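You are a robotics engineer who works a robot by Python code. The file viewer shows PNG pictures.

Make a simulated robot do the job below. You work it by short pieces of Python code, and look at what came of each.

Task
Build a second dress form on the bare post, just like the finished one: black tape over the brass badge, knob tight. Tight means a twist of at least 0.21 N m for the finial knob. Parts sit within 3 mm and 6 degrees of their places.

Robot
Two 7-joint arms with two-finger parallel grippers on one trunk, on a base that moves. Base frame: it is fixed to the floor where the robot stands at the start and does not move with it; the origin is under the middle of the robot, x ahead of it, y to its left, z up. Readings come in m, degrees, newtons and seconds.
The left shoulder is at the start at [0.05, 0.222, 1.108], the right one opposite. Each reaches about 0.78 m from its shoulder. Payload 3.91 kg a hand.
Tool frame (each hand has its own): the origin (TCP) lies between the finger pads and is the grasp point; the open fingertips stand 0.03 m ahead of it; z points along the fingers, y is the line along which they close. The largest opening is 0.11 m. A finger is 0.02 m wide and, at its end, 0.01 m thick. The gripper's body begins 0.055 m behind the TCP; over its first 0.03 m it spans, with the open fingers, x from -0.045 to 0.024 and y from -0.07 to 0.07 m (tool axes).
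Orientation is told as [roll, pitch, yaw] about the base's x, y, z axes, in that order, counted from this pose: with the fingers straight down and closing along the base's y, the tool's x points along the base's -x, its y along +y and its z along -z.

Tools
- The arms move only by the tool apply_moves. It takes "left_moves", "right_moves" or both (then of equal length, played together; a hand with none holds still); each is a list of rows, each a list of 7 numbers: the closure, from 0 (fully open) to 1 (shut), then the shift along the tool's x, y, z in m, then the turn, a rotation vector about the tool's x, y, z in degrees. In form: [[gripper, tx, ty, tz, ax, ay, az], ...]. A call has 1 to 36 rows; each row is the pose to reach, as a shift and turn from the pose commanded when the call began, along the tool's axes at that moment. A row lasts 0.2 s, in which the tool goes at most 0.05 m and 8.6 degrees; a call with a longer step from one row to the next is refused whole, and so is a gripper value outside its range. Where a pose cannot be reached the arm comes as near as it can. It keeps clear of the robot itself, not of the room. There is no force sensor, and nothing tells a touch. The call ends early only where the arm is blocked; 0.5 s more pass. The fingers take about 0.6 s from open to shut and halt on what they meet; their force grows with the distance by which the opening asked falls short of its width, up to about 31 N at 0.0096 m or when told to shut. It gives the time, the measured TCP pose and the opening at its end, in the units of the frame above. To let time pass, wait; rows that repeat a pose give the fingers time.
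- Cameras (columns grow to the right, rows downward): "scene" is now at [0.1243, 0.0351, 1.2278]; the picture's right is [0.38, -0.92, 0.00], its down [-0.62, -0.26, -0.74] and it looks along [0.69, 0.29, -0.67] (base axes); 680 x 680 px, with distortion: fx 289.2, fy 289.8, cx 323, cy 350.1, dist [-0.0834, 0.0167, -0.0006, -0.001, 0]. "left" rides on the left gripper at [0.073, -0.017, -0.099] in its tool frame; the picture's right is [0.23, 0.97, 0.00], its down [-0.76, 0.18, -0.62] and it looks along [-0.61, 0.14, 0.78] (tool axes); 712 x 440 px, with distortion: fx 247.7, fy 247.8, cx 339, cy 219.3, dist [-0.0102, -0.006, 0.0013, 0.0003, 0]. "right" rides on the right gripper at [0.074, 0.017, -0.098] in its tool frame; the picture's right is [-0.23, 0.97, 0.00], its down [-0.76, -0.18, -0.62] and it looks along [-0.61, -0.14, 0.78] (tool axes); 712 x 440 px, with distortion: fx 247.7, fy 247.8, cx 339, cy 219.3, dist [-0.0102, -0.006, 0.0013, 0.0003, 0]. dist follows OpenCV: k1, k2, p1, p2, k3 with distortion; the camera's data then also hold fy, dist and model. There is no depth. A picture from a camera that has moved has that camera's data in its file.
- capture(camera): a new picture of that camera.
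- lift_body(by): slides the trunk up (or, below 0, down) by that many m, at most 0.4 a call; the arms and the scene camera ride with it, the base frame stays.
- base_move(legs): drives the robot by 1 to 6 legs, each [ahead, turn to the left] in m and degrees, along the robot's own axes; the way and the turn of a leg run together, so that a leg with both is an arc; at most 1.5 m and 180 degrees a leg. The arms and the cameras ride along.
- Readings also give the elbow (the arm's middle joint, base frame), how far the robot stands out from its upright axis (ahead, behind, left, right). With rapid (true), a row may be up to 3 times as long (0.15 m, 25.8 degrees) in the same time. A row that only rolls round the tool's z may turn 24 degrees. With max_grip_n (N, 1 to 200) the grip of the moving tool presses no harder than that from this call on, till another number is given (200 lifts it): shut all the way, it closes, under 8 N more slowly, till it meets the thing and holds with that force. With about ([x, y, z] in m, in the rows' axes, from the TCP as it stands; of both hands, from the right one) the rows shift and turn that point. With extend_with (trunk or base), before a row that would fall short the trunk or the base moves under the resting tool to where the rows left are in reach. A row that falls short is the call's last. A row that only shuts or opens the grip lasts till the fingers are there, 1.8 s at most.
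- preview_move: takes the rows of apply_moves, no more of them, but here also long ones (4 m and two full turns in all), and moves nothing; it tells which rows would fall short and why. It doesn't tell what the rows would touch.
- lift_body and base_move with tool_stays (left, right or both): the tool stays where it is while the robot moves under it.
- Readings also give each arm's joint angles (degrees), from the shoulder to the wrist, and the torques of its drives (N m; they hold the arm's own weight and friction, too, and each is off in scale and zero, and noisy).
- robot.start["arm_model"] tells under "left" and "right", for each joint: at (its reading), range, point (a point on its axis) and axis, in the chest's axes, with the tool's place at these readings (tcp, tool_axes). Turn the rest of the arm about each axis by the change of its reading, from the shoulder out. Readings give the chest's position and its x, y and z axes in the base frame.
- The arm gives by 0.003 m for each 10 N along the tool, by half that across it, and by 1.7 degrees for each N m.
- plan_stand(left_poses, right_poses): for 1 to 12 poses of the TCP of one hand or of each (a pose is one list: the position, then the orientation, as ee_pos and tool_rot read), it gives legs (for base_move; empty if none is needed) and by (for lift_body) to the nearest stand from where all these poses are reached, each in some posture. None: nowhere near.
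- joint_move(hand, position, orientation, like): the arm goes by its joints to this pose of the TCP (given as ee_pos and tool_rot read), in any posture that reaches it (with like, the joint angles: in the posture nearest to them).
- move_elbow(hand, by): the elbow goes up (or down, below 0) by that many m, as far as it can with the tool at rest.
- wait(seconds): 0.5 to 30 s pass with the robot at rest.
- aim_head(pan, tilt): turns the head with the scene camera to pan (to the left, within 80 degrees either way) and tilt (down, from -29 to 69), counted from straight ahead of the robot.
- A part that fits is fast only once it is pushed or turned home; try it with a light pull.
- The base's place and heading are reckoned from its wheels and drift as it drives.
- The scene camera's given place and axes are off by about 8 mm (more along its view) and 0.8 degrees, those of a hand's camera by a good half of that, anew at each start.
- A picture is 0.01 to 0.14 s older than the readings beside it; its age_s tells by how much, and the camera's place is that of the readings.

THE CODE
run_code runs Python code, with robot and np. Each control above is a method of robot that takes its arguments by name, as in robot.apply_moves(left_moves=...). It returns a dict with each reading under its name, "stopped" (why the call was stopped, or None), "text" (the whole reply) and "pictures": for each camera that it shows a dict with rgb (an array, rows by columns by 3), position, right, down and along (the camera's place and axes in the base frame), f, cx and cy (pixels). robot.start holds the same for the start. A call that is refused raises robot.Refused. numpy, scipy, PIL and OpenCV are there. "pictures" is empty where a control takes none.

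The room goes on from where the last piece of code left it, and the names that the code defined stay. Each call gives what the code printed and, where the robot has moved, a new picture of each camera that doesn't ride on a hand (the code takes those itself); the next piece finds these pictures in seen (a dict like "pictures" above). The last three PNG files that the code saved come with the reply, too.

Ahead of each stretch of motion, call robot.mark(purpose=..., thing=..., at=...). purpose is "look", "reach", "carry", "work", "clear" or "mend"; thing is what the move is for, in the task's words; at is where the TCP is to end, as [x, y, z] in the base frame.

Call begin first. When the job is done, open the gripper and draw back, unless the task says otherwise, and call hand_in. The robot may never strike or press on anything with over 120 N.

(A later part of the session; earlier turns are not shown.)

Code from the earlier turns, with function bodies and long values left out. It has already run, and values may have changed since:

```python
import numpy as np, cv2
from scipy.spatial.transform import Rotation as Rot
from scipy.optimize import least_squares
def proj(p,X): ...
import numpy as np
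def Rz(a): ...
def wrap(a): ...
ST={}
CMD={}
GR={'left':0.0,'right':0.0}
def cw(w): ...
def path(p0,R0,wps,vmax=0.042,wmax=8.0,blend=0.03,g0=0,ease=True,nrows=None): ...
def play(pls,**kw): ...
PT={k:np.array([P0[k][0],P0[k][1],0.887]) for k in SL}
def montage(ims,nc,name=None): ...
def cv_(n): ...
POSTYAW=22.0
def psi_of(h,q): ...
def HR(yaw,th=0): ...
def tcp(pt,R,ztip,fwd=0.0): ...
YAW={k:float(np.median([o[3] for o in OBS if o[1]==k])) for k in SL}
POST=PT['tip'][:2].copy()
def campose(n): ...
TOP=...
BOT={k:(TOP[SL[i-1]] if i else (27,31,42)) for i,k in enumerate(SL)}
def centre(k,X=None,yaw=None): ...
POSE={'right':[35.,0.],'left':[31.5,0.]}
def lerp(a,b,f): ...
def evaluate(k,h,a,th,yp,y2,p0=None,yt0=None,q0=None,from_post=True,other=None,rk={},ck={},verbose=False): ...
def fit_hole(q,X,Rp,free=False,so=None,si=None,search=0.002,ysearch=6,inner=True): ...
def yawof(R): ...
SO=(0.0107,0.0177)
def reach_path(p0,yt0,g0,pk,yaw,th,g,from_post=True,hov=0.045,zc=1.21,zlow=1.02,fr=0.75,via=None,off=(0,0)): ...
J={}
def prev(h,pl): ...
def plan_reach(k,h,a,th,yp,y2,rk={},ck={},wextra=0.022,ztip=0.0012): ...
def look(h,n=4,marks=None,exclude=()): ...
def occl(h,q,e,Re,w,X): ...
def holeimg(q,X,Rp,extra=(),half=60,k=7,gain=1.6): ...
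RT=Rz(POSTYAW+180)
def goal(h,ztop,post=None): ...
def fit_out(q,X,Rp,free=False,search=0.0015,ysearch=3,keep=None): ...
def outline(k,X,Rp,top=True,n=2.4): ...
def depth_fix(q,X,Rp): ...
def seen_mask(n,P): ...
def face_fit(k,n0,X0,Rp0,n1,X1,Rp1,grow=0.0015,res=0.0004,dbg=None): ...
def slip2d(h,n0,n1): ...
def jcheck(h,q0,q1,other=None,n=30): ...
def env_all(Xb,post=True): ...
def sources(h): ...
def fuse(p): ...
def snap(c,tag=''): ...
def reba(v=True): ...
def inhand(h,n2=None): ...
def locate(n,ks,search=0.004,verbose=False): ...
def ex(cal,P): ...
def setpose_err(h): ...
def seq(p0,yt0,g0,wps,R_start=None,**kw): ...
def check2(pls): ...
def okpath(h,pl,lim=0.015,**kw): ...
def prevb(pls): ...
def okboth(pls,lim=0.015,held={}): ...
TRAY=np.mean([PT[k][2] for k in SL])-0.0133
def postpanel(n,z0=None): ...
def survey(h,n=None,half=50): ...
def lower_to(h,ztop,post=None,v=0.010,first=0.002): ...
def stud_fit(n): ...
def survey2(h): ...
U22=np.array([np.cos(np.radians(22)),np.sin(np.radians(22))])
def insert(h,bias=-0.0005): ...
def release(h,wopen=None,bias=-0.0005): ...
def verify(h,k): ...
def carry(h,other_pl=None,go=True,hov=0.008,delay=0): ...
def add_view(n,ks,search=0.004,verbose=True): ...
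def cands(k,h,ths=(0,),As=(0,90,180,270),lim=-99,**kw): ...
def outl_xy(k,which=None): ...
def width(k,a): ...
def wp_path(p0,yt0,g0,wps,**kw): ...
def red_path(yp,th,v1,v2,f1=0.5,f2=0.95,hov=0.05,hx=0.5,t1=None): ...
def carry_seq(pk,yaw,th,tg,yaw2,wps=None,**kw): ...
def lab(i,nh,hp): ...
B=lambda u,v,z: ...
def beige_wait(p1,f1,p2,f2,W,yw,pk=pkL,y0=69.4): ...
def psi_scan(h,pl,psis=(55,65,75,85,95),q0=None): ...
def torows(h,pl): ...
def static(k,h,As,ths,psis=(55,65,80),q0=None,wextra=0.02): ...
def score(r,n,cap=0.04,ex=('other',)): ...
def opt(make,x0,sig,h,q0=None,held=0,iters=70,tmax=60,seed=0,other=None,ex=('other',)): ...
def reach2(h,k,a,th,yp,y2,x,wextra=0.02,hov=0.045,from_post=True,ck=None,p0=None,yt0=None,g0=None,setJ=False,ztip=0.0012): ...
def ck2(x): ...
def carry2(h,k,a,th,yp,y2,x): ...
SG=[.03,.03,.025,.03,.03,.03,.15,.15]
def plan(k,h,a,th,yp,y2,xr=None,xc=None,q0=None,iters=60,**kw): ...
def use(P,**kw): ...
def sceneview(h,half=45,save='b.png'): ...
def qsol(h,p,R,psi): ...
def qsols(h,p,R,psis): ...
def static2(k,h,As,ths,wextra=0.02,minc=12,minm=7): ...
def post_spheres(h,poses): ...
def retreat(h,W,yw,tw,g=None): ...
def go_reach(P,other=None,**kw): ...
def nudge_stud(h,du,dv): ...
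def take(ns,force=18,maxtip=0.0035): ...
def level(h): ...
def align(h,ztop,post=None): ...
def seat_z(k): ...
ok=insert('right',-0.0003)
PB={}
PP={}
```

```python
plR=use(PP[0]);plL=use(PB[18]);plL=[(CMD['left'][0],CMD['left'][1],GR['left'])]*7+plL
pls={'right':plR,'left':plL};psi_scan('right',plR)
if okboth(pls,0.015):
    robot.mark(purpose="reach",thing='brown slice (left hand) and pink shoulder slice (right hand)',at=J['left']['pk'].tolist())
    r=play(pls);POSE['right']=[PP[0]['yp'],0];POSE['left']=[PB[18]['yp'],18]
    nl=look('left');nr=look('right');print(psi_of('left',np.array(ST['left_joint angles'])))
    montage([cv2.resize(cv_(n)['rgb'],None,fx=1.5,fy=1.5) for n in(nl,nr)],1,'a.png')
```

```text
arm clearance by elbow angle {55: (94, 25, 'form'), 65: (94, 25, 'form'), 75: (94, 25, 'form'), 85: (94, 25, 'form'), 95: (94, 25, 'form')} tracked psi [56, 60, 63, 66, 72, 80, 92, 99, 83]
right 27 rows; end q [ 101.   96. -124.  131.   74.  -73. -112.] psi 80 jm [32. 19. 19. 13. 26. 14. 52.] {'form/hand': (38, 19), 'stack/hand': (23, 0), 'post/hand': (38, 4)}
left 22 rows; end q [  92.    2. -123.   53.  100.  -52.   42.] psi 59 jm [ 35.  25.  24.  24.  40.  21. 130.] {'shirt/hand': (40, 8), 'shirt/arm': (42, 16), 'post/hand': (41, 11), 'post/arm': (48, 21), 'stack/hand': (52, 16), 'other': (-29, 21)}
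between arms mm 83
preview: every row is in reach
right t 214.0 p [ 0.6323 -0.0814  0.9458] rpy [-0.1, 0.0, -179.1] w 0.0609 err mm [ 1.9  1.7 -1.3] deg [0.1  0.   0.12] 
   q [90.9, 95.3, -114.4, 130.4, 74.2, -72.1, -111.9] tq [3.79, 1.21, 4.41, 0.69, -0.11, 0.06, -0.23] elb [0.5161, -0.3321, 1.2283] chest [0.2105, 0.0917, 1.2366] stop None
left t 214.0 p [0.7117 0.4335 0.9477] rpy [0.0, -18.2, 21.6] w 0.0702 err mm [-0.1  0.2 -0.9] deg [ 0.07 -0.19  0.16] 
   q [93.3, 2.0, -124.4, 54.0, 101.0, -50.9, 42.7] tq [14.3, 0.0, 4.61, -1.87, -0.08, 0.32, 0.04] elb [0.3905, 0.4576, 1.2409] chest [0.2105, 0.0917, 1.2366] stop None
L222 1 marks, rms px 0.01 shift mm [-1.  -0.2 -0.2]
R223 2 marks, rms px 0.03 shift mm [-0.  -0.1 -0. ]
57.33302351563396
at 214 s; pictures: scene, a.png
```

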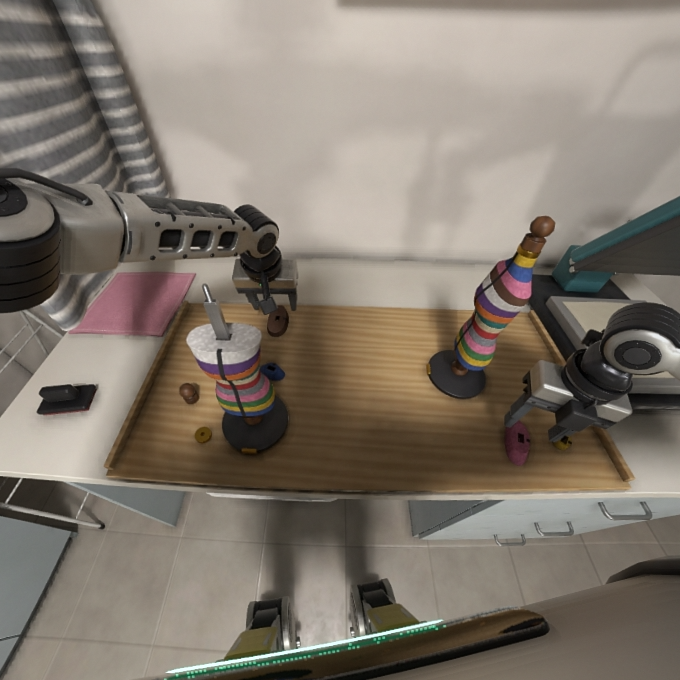

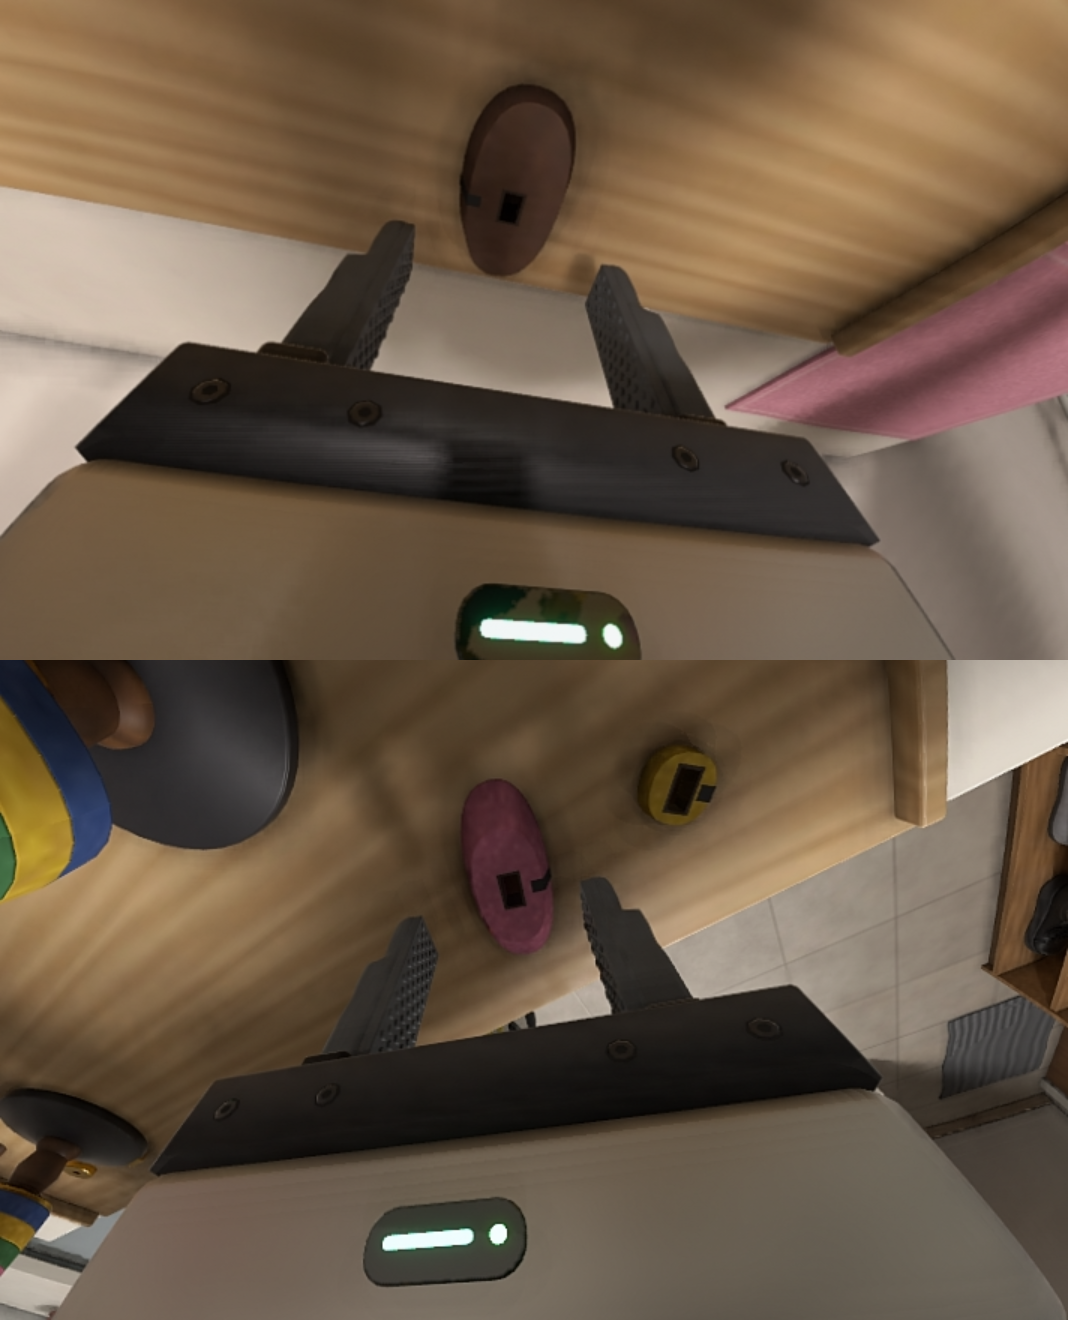

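```python
robot.mark(purpose="reach",thing='brown slice',at=J['left']['pk'].tolist())
print(take({'left':nl},maxtip=0.003))
```

```text
brown [-0.  -0.1  0. ] dyaw -0.3 fit 0.11
left 4 rows; end q [  86.   -0. -122.   47.   98.  -50.   40.] psi 61 jm [ 78.  23.  24.  45.  64.  64. 130.] {'post/arm': (34, 3), 'stack/arm': (42, 3)}
left t 215.2 p [0.7113 0.4326 0.9033] rpy [0.0, -17.9, 21.1] w 0.0697 err mm [-2.1 -1.1 -0.6] deg [ 0.05 -0.12 -0.02] 
   q [86.4, -0.4, -124.0, 46.8, 99.5, -48.9, 39.7] tq [13.49, -1.08, 3.94, -1.83, 0.01, 0.42, -0.01] elb [0.3985, 0.4447, 1.2057] chest [0.2103, 0.0916, 1.2367] stop None
L224 1 marks, rms px 0.01 shift mm [-0.8  0.  -0.2]
brown before grip: centre in tool [-1.8  0.7 20.8] tip over tray 1.1 fit 0.19
left t 216.4 p [0.7115 0.4322 0.9033] rpy [0.0, -18.0, 21.1] w 0.0462 err mm [-1.9 -1.5 -0.6] deg [ 0.09 -0.21 -0.02] 
   q [86.5, -0.4, -124.0, 47.0, 99.3, -48.8, 40.0] tq [13.66, 0.07, 3.73, -1.03, 0.02, 0.3, 0.01] elb [0.3985, 0.4447, 1.2057] chest [0.2104, 0.0916, 1.2366] stop None
L225 no marks
hole fit 0.18 face fit [-0.13  0.77 -0.67  0.22  0.12 -0.3 ] 0.91
in hand: hole [-0.0022  0.0004  0.0217] moved [-0.4 -0.   0.8] turned [0.2 0.1 0.1] width 0.0462 expected 0.0495
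True
at 216 s; pictures: scene, c.png
```

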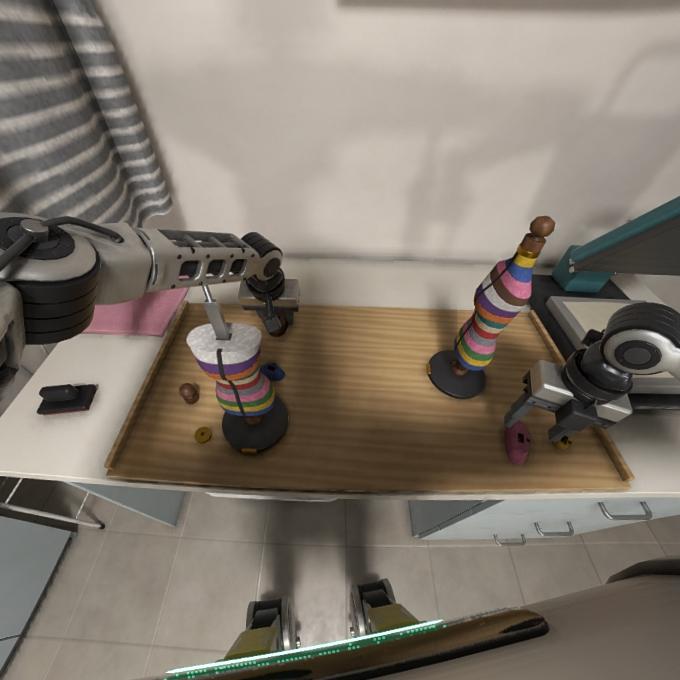

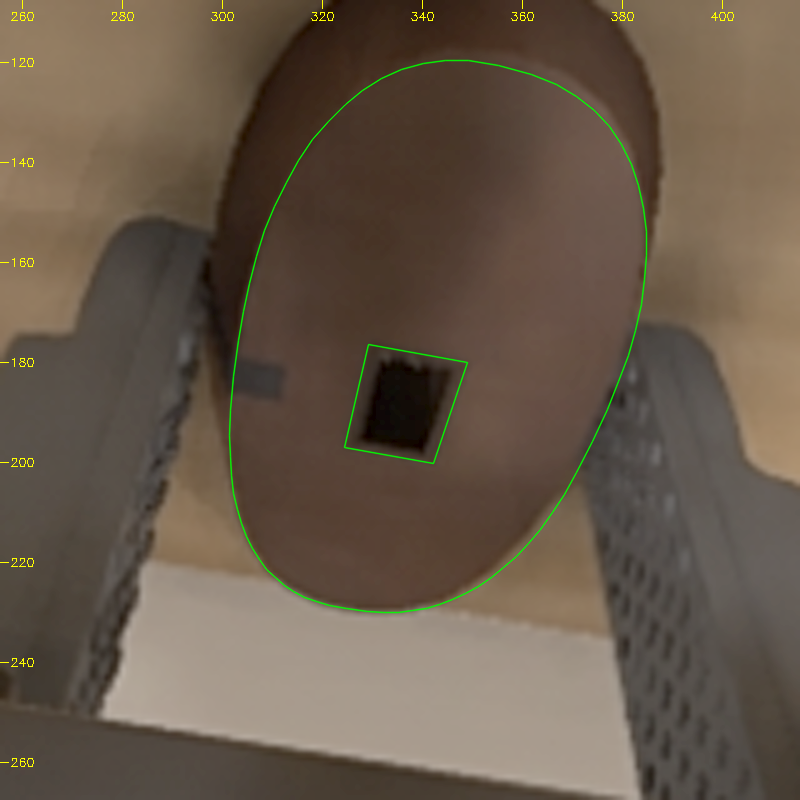

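```python
def carry2(h,k,a,th,yp,y2,x):
    R=HR(yp,th);pk=tcp(centre(k),R,TRAY+0.0012);hole=R.T@(PT[k]-pk);R2=HR(y2,th);tg=np.r_[POST,1.188]-R2@hole;g=cw(width(k,a))
    pl=carry_seq(pk,yp,th,tg,y2,**ck2(x));pl=pl+path(tg,R2,[(np.r_[tg[:2],tg[2]-1.188+min(1.18,seat_z(k)+0.04)],R2,1)],g0=1);return [(p,R_,g) for p,R_,_ in pl]
b=opt(lambda x:carry2('left','brown',270,18,J['left']['yp'],-68,x),[0.70,0.43,1.04,0.61,0.41,1.22,.1,.6],SG,'left',held=0.045,iters=60)
J['left']['ck']=ck2(b[1])
ok=carry('left');print(ok)
if ok: survey('left')
```

```text
score 21.2 rows 21 x [0.706, 0.408, 0.999, 0.655, 0.302, 1.224, 0.187, 0.693] {'post/hand': (40, 12), 'post/arm': (38, 0), 'stack/hand': (44, 20), 'stack/arm': (52, 0)} jm [ 54.  24.  24.  32.  40.  29. 131.] q [108.  42. -91. 112. 116. -80. -29.]
left 19 rows; end q [113.  41. -89. 108. 121. -85. -31.] psi 85 jm [ 54.  24.  24.  36.  40.  28. 132.] {'shirt/arm': (62, 4), 'post/hand': (39, 12), 'post/arm': (37, 0), 'stack/hand': (58, 3), 'stack/arm': (52, 0)}
preview: every row is in reach
left t 220.5 p [0.4833 0.3605 1.2076] rpy [0.0, -17.7, -69.2] w 0.0451 err mm [-0.7 -0.3  0.1] deg [-0.03 -0.15  0.02] 
   q [115.1, 40.9, -91.0, 108.4, 122.3, -83.3, -31.6] tq [9.65, -0.2, 6.17, -1.46, 0.21, 0.36, 0.02] elb [0.226, 0.5729, 1.3398] chest [0.2103, 0.0927, 1.2377] stop None
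True
L226 1 marks, rms px 0.01 shift mm [-0.2  0.2 -0. ]
slip px [-4  1] 0.12
hole [0.4868 0.3528 1.1876] post-hole mm [0.55 0.05] yaw err -0.0 tilt [-0.2  0.1]
S227 3 marks, rms px 0.06 shift mm [ 0.5  0.3 -0.6]
post edges [np.float64(0.0001), array([-0.8758, -0.4827]), np.float64(0.0086), np.float64(0.0088)]
at 221 s; pictures: scene, a.png
```

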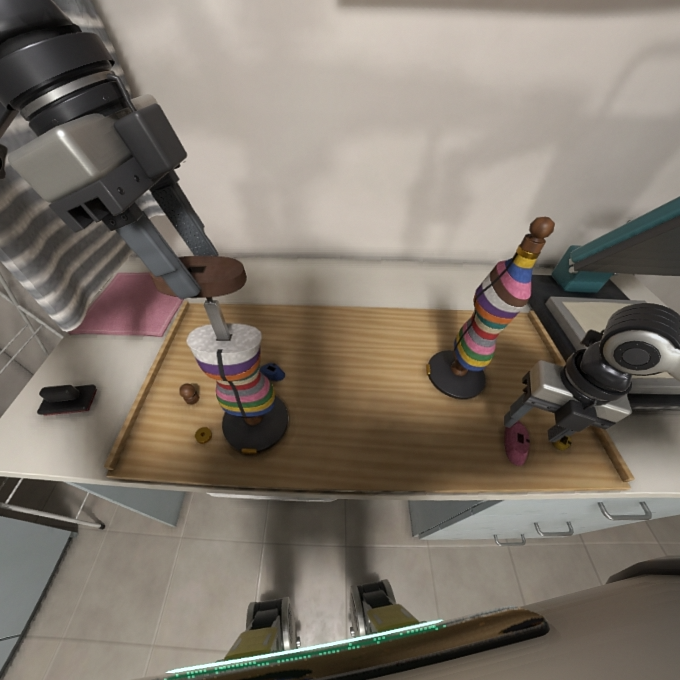

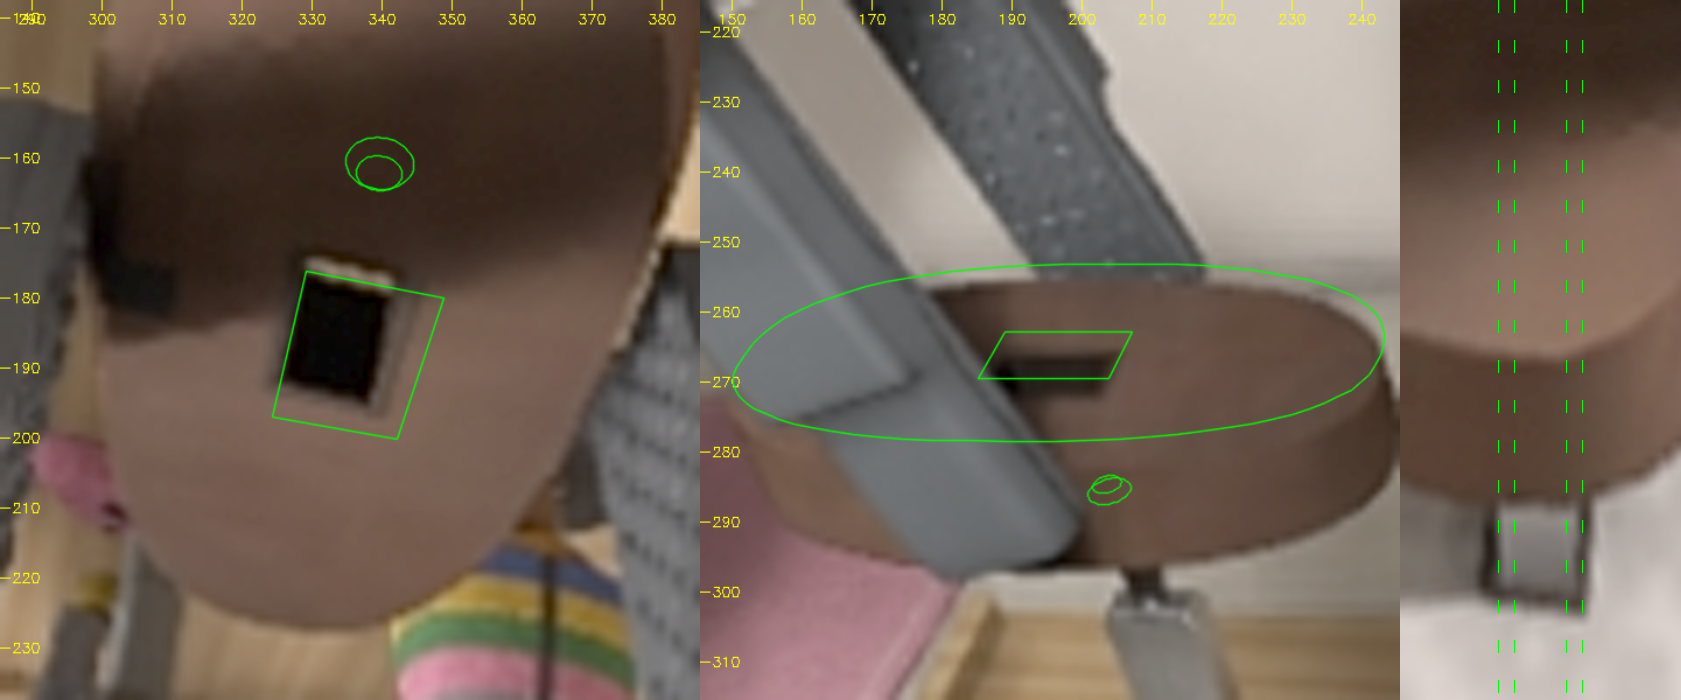

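```python
def refit(h,dz=-0.002,apply=True,gain=1.8):
    j=J[h];L=j['last'];n=L['n'];k=j['k'];q=cv_(n);qs=cv_(L['ns'])
    X0,Rp0,er,_=fit_hole(q,L['X']+[0,0,dz],L['Rp'],search=0.002,ysearch=3);print('hole fit',X0,er)
    X3,Rp3,z,cc=face_fit(k,j['n1'],j['X1'],j['Rp1'],n,X0,Rp0,-0.002 if TOP[k][2]>20 else 0.0);print('face fit',X3,z.round(2),cc,'tilt',np.degrees(Rp3[:2,2]).round(1),'yaw',round(wrap(yawof(Rp3)-202),1))
    showpose(h,X3,Rp3,gain);return X3,Rp3
def showpose(h,X3,Rp3,gain=1.8):
    j=J[h];L=j['last'];k=j['k'];q=cv_(L['n']);qs=cv_(L['ns']);ol=[outline(k,X3,Rp3),outline(k,X3,Rp3,top=False)]
    montage([holeimg(q,X3,Rp3,ol,half=80,k=5,gain=gain),cv2.resize(holeimg(qs,X3,Rp3,ol,half=55,k=8,gain=gain),(800,800))],2,'a.png')
def setpose(h,X3,Rp3):
    j=J[h];L=j['last'];e,Re=L['e'],L['Re'];j['hole']=Re.T@(X3-e);j['Rp']=Re.T@Rp3;j['n2']=L['n'];L['X']=X3;L['Rp']=Rp3
X3,Rp3=refit('left',-0.0025)
```

```text
hole fit [0.4858 0.3512 1.1851] 0.45
face fit [0.4852 0.3532 1.1862] [-0.31 -2.1   1.04  0.92 -2.59 -2.67] 0.42 tilt [1.9 2. ] yaw -0.0
at 221 s; pictures: a.png
```

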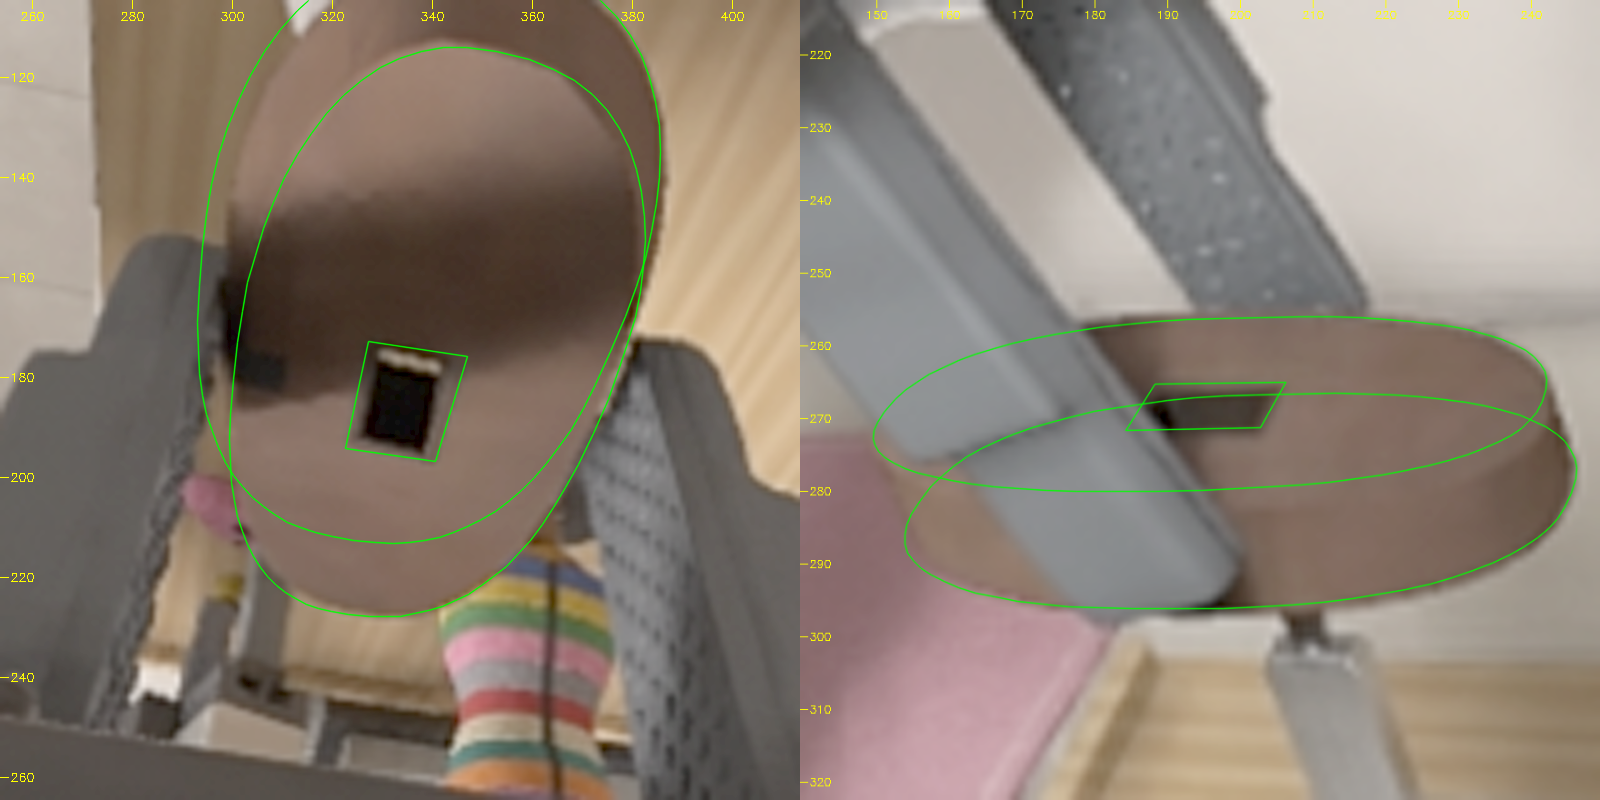

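```python
from scipy.ndimage import map_coordinates
TT=np.linspace(0,2*np.pi,96,endpoint=False)
def ring(s,z):
    f,b,w,n=s;c,sn=np.cos(TT),np.sin(TT);return np.c_[np.where(c>0,f,b)*1e-3*np.sign(c)*abs(c)**(2/n),w*1e-3*np.sign(sn)*abs(sn)**(2/n),np.full(len(TT),z)]
def holering():
    t=np.linspace(-.36,.36,6);a,b=SO[0],SO[1]
    return np.vstack([np.c_[np.full(6,a/2),t*b],np.c_[-t*a,np.full(6,b/2)][1:5],np.c_[np.full(6,-a/2),-t*b],np.c_[t*a,np.full(6,-b/2)][1:5]]),np.array([[0,1]]*6+[[-1,0]]*4+[[0,-1]]*6+[[1,0]]*4,float)
def fing_occ(C,P,e,Re,w,m=0.0012):
    c=Re.T@(C-e);p=(P-e)@Re;out=np.zeros(len(P),bool)
    for s in(-1,1):
        lo=np.array([-0.0105-m,min(s*(w/2-m),s*(w/2+0.013+m)),-0.06]);hi=np.array([0.0105+m,max(s*(w/2-m),s*(w/2+0.013+m)),0.03+m]);d=p-c
        t1,t2=(lo-c)/d,(hi-c)/d;tn=np.minimum(t1,t2).max(1);tf=np.maximum(t1,t2).min(1);out|=(tn<tf)&(tn<1.0)
    return out
def model_pts(S,X,Rp):
    T,Bt=ring(S[:4],0),ring(S[4:8],-0.0135);H,Ht=holering();L=np.vstack([T,Bt,np.c_[H,np.zeros(len(H))]])
    tg=np.vstack([np.roll(T,-1,0)-np.roll(T,1,0),np.roll(Bt,-1,0)-np.roll(Bt,1,0),np.c_[Ht,np.zeros(len(H))]]);tg/=np.linalg.norm(tg,axis=1)[:,None]
    return L@Rp.T+X,tg@Rp.T
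def edges(n,S,X,Rp,hand=None,rad=2.5,thr=0.035):
    q=cv_(n);P,tg=model_pts(S,X,Rp);N=len(TT);C=q['position'];nr=np.cross(tg[N:2*N],P[:N]-P[N:2*N]);nr/=np.linalg.norm(nr,axis=1)[:,None];vd=C-P[N:2*N];vd/=np.linalg.norm(vd,axis=1)[:,None];fc=(nr*vd).sum(1)
    uv=proj(q,P);d=proj(q,P+tg*1e-4)-uv;d/=np.linalg.norm(d,axis=1)[:,None];nn=np.c_[-d[:,1],d[:,0]];sep=abs(((uv[:N]-uv[N:2*N])*nn[:N]).sum(1))
    ok=np.r_[(fc<0)|(sep>3.5),(fc>0)&(sep>3.5),np.ones(len(P)-2*N,bool)]
    if hand is not None: ok&=~fing_occ(C,P,*hand)
    I=np.log(q['rgb'].astype(float)+15);ts=np.arange(-rad-.5,rad+.51,0.25);G=[]
    for o in(-1,0,1):
        pts=uv[:,None]+ts[None,:,None]*nn[:,None]+o*d[:,None];G.append(np.stack([map_coordinates(I[...,c],[pts[...,1],pts[...,0]],order=3,mode='nearest') for c in range(3)],-1))
    G=np.mean(G,0);g=np.linalg.norm(G[:,4:]-G[:,:-4],axis=2);tm=ts[2:-2];g2=g*np.exp(-0.5*(tm/(rad*0.9))**2);i=g2.argmax(1);ii=np.clip(i,1,len(tm)-2);r=np.arange(len(P))
    a,b,c=g[r,ii-1],g[r,ii],g[r,ii+1];t=tm[ii]+0.25*np.clip(0.5*(a-c)/(a-2*b+c-1e-9),-1,1);ok&=(i>0)&(i<len(tm)-1)&(b>thr)
    return dict(q=q,idx=r[ok],uv=(uv+t[:,None]*nn)[ok],nn=nn[ok],w=np.minimum(1,b[ok]/0.15))
def eres(E,S,X,Rp,off=0): return (((proj(E['q'],model_pts(S,X,Rp)[0][E['idx']])+off-E['uv'])*E['nn']).sum(1))*E['w']
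def drawE(E,S,X,Rp,half,k,gain=1.8,off=0):
    q=E['q'];u,v=proj(q,X)[0].astype(int);u0,v0=max(0,u-half),max(0,v-half);im=cv2.resize(np.clip(q['rgb'][v0:v0+2*half,u0:u0+2*half]*float(gain),0,255).astype(np.uint8),None,fx=k,fy=k,interpolation=cv2.INTER_CUBIC)
    P=(proj(q,model_pts(S,X,Rp)[0])+off-[u0,v0]+.5)*k;N=len(TT)
    for a in(P[:N],P[N:2*N]): cv2.polylines(im,[a.round().astype(np.int32)],True,(0,255,0),1)
    for p in (E['uv']-[u0,v0]+.5)*k: cv2.circle(im,tuple(p.round().astype(int).tolist()),2,(255,255,0),-1)
    return cv2.resize(im,(800,800))
def handof(n,w): return (*campose(n),w)
SHAPE={}
def fit_shape(h,wopen):
    j=J[h];k=j['k'];S0=np.array([*TOP[k],2.3,*BOT[k],2.3],float);S=S0.copy();V=[(j['n0'],j['X0'],j['Rp0']),(j['n1'],j['X1'],j['Rp1'])]
    for rad in(4,2.5,1.5):
        Es=[edges(n,S,X,Rp,handof(n,wopen),rad) for n,X,Rp in V]
        s=least_squares(lambda S:np.r_[np.concatenate([eres(E,S,X,Rp) for E,(n,X,Rp) in zip(Es,V)]),(S-S0)/[2,2,2,.3,2,2,2,.3]*0.3],S,loss='cauchy',f_scale=0.4);S=s.x
    print('shape',S.round(2),'rms',np.round(np.median(abs(s.fun)),2));SHAPE[k]=S
    return [drawE(E,S,X,Rp,80,5) for E,(n,X,Rp) in zip(Es,V)]
ims=fit_shape('left',0.07);montage(ims,2,'a.png')
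```

```text
shape [18.93 21.16 45.01  2.29 23.67 24.32 44.84  2.34] rms 0.26
at 221 s; pictures: a.png
```

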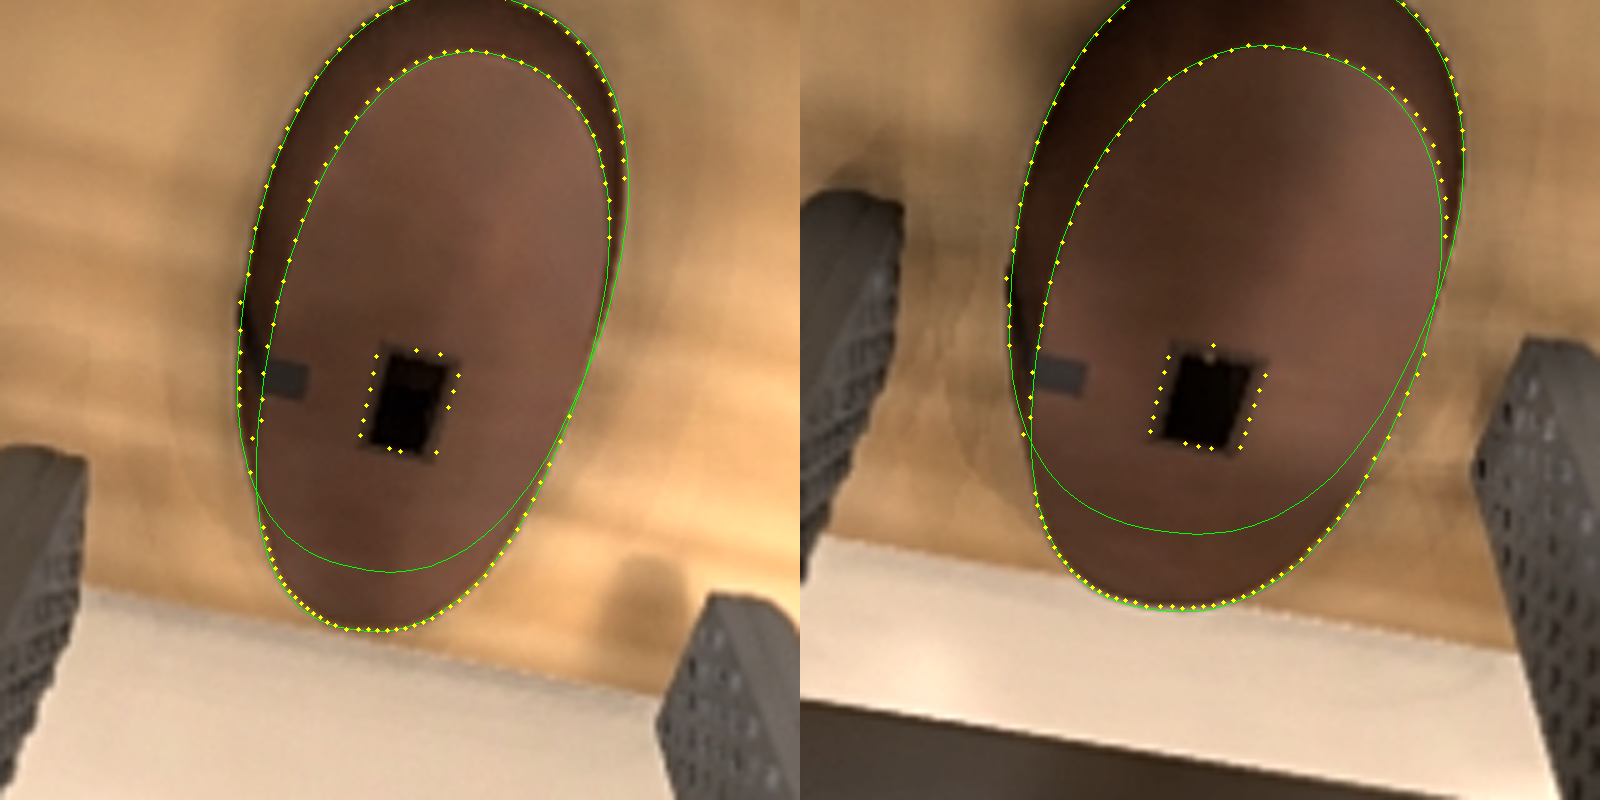

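```python
def fit_pose(h,X0,Rp0,scene=True,rads=(4,2.5,1.5,1.5),show=True,gain=1.8):
    j=J[h];L=j['last'];S=SHAPE[j['k']];hand=(L['e'],L['Re'],ST[h+'_gripper_width']);z=np.zeros(8)
    pose=lambda z:(X0+Rp0@z[:3]*1e-3,Rp0@Rot.from_rotvec(z[3:6],degrees=True).as_matrix())
    for rad in rads:
        E1=edges(L['n'],S,*pose(z),hand,rad);E2=edges(L['ns'],S,*pose(z),hand,min(rad,2.5)) if scene else None
        s=least_squares(lambda z:np.r_[eres(E1,S,*pose(z)),eres(E2,S,*pose(z),z[6:]) if scene else [],z[6:]*0.5],z,loss='cauchy',f_scale=0.4);z=s.x
    X,Rp=pose(z);print('pose',X.round(4),'tilt (along,across)',np.degrees(Rz(-POSTYAW)[:2,:2]@Rp[:2,2]).round(1),'yaw',round(wrap(yawof(Rp)-202),1),'scene off',z[6:].round(2),'n',len(s.fun),'med',np.median(abs(s.fun)).round(2))
    if show: montage([drawE(E1,S,X,Rp,80,5,gain)]+([drawE(E2,S,X,Rp,55,8,gain,z[6:])] if scene else []),2,'a.png')
    return X,Rp
L=J['left']['last']
for t in(3,0,-3):
    X0=np.array([0.4853,0.3525,1.1855]);Rp0=Rot.from_rotvec(np.radians(t)*np.r_[-U22[1],U22[0],0]).as_matrix()@RT
    fit_pose('left',X0,Rp0,scene=False,show=False);X3,Rp3=fit_pose('left',X0,Rp0)
```

```text
pose [0.4853 0.3529 1.1858] tilt (along,across) [-3.6  0. ] yaw -0.0 scene off [0. 0.] n 145 med 0.26
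pose [0.4853 0.3529 1.1858] tilt (along,across) [-3.6  0. ] yaw -0.1 scene off [-0.51  0.33] n 244 med 0.24
pose [0.4853 0.3529 1.1858] tilt (along,across) [-3.6  0. ] yaw -0.0 scene off [0. 0.] n 145 med 0.26
pose [0.4853 0.3529 1.1858] tilt (along,across) [-3.6  0. ] yaw -0.1 scene off [-0.51  0.33] n 244 med 0.24
pose [0.4853 0.3529 1.1858] tilt (along,across) [-3.6  0. ] yaw -0.0 scene off [0. 0.] n 145 med 0.26
pose [0.4853 0.3529 1.1858] tilt (along,across) [-3.6  0. ] yaw -0.1 scene off [-0.51  0.33] n 244 med 0.24
at 221 s; pictures: a.png
```

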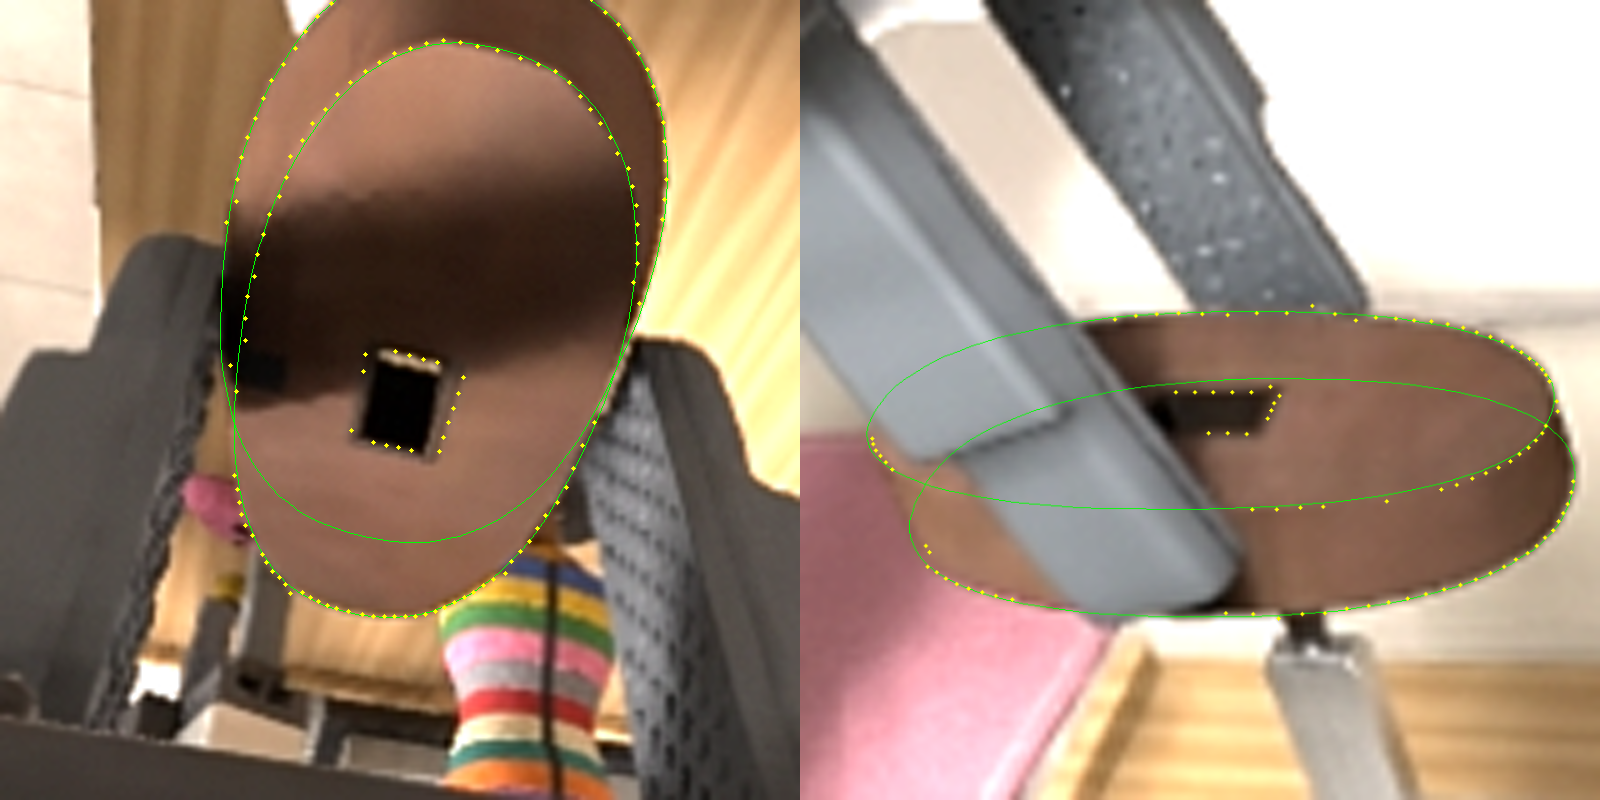

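```python
setpose('left',X3,Rp3)
align('left',1.1835,POST);survey('left');L=J['left']['last'];X3,Rp3=fit_pose('left',L['X'],L['Rp'],rads=(2.5,1.5,1.5));print((X3-L['X'])*1e3)
```

```text
correction mm [ 3.3  0.5 -2.4] deg [-1.3  3.3  0.1]
left t 221.5 p [0.4871 0.3591 1.2048] rpy [-3.7, -17.5, -68.2] w 0.045 err mm [-0.2 -2.2 -0.2] deg [ 0.19 -0.12 -0.17] 
   q [114.1, 39.0, -91.3, 105.3, 124.2, -85.4, -32.0] tq [10.67, -1.2, 6.33, -1.53, 0.24, 0.41, 0.07] elb [0.236, 0.5711, 1.3375] chest [0.2103, 0.0927, 1.2377] stop None
L228 1 marks, rms px 0.02 shift mm [-0.4  0.6 -0.1]
slip px [0 1] 0.79
hole [0.4878 0.352  1.183 ] post-hole mm [-0.42  0.87] yaw err -0.0 tilt [ 0.1 -0.3]
S229 3 marks, rms px 0.07 shift mm [ 0.4  0.4 -0.5]
post edges [np.float64(-0.0001), array([-0.9084, -0.4181]), np.float64(0.0104), np.float64(0.0078)]
pose [0.4878 0.352  1.183 ] tilt (along,across) [-0.2 -0.4] yaw 0.2 scene off [-1.03 -0.12] n 250 med 0.22
[ 0.0536  0.0348 -0.0146]
at 222 s; pictures: scene, a.png
```

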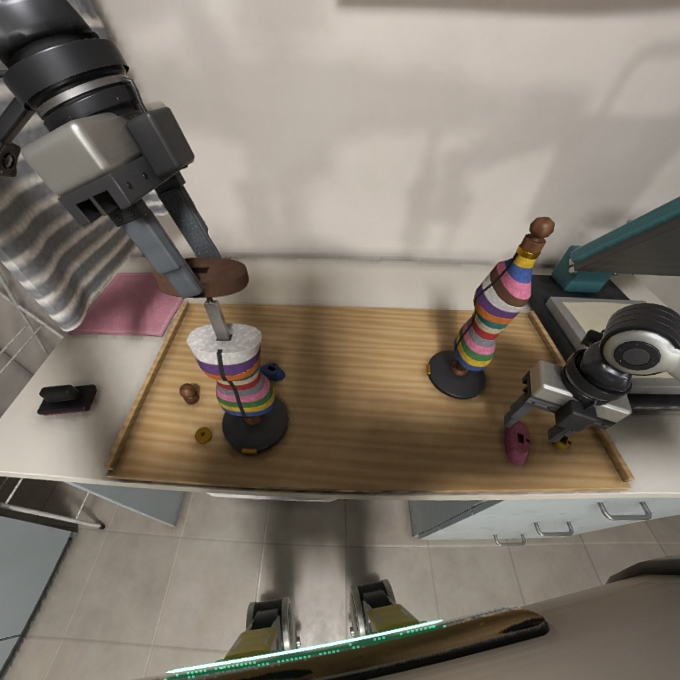

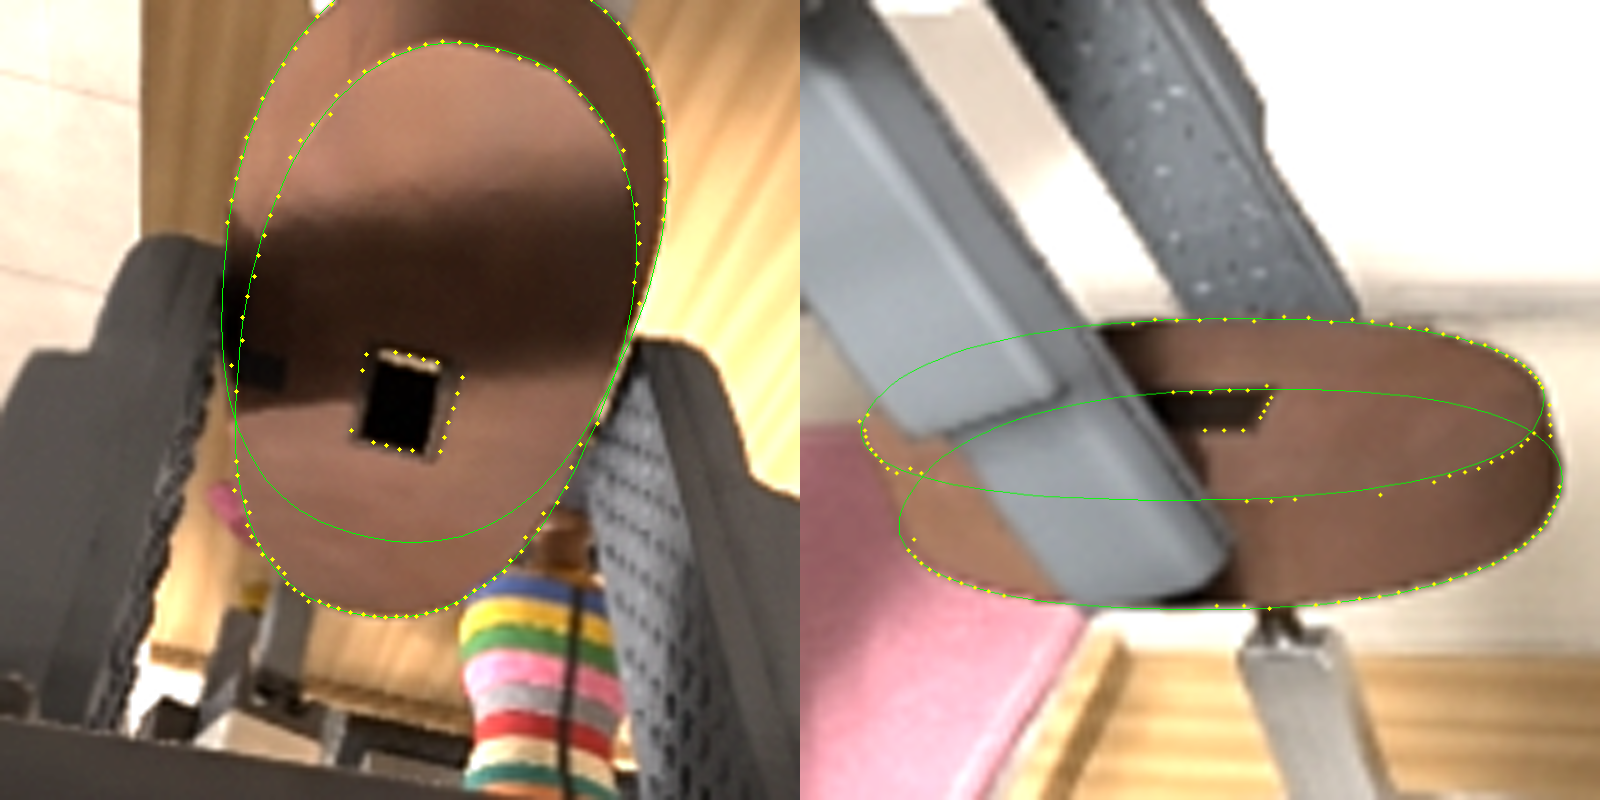

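```python
V22=np.array([-U22[1],U22[0]])
setpose('left',X3,Rp3)
lower_to('left',1.161,POST-0.0003*U22-0.0005*V22,v=0.009,first=0.001);n=survey2('left');sceneview('left')
```

```text
correction mm [ -0.5   0.5 -22. ] deg [-0.4  0.  -0.2]
left t 223.0 p [0.486  0.3595 1.1828] rpy [-4.1, -18.0, -67.9] w 0.0448 err mm [-0.7 -2.3 -0.2] deg [0.03 0.04 0.18] 
   q [111.5, 39.8, -92.1, 107.1, 122.3, -83.2, -32.1] tq [9.8, -0.26, 6.06, -1.17, 0.22, 0.38, 0.01] elb [0.2353, 0.5755, 1.3262] chest [0.2103, 0.0927, 1.2377] stop None
L230 1 marks, rms px 0.01 shift mm [-0.1  0.6 -0. ]
slip px [0 0] 0.89 hole [0.4871 0.3516 1.1616] stud-model mm [ 0.  -1.3] 1.01 stud-hole (along,across) [ 0.31 -0.17] yaw err 0.2 tilt [0.2 0.2]
S231 3 marks, rms px 0.06 shift mm [ 0.5  0.3 -0.6]
at 223 s; pictures: scene, a.png, b.png
```

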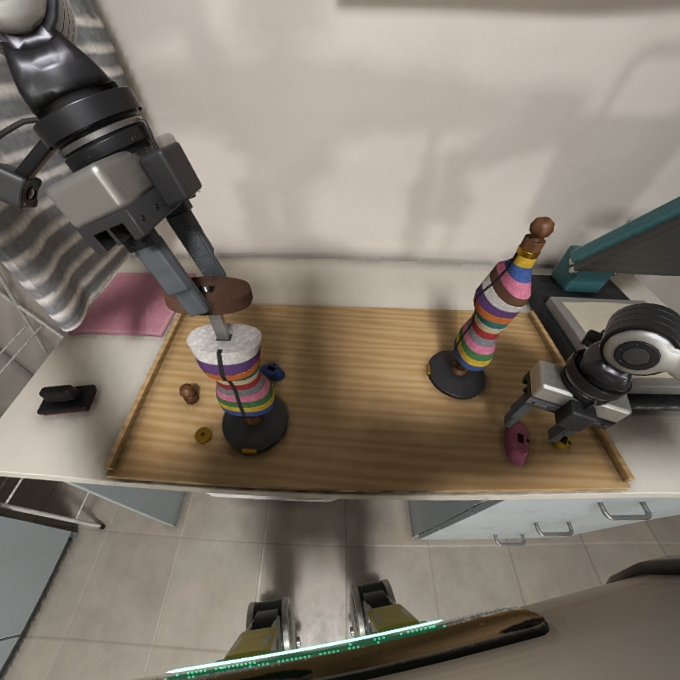

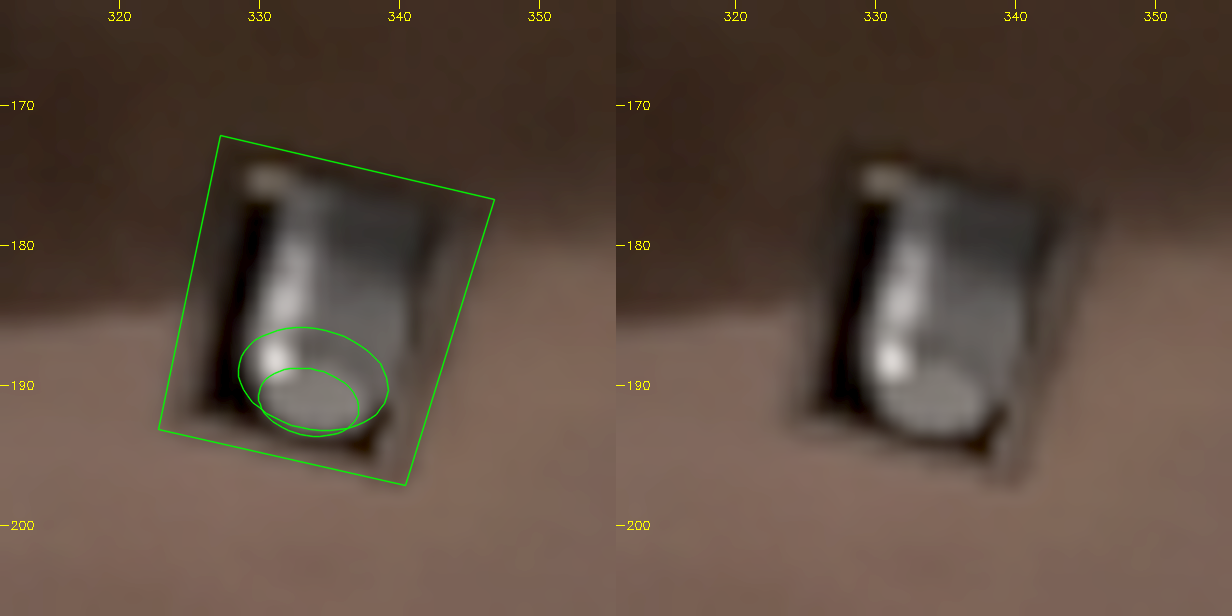

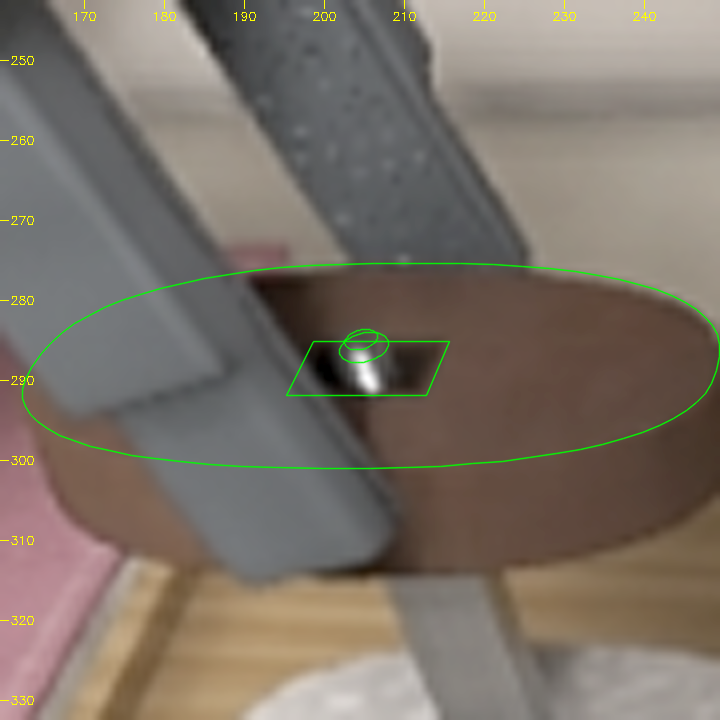

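```python
nudge_stud('left',0.5,0)
ok=insert('left',-0.0002);print(ok)
if ok: release('left',bias=0)
```

```text
stud-model [ 0.3 -1.1] stud-hole [ 0.58 -0.08]
correction mm [ 0.3 -0.   0. ]
left t 224.4 p [0.4863 0.3612 1.1594] rpy [-3.7, -18.1, -68.4] w 0.0451 err mm [-0.7 -0.6 -1. ] deg [-0.13 -0.14 -0.02] 
   q [108.9, 40.7, -93.0, 109.0, 119.3, -80.7, -32.7] tq [9.5, 0.33, 5.74, -1.02, -0.07, -0.05, 0.02] elb [0.2346, 0.5781, 1.3125] chest [0.2104, 0.0924, 1.2377] stop None
L232 1 marks, rms px 0.0 shift mm [-0.   0.1 -0. ]
on post: top z 1.1385 slip px [0 0] corr 0.72
True
left t 225.4 p [0.4868 0.3607 1.1261] rpy [-3.7, -18.0, -68.6] w 0.0451 err mm [-0.2 -1.1 -2.1] deg [-0.03 -0.11 -0.22] 
   q [106.3, 41.1, -96.1, 110.9, 115.8, -76.7, -32.9] tq [10.17, -0.05, 6.51, -0.47, 0.22, 0.37, 0.04] elb [0.2394, 0.5825, 1.3016] chest [0.2103, 0.0927, 1.2378] stop None
left t 226.2 p [0.4868 0.3608 1.1261] rpy [-3.7, -18.0, -68.6] w 0.0698 err mm [-0.2 -1.  -2.1] deg [-0.03 -0.11 -0.22] 
   q [106.3, 41.1, -96.1, 110.9, 115.8, -76.7, -32.9] tq [9.84, -0.69, 6.34, -0.7, 0.28, 0.32, 0.03] elb [0.2394, 0.5825, 1.3016] chest [0.2103, 0.0927, 1.2378] stop None
L233 1 marks, rms px 0.01 shift mm [-0.3  0.3 -0.1]
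S234 3 marks, rms px 0.07 shift mm [ 0.4  0.3 -0.6]
seat: off mm [ 0.3  0.1 -0.3] tilt/yaw [-3.2 -1.2 -0.7] corr 0.3 top z 1.1029
at 226 s; pictures: scene, b.png, a.png
```

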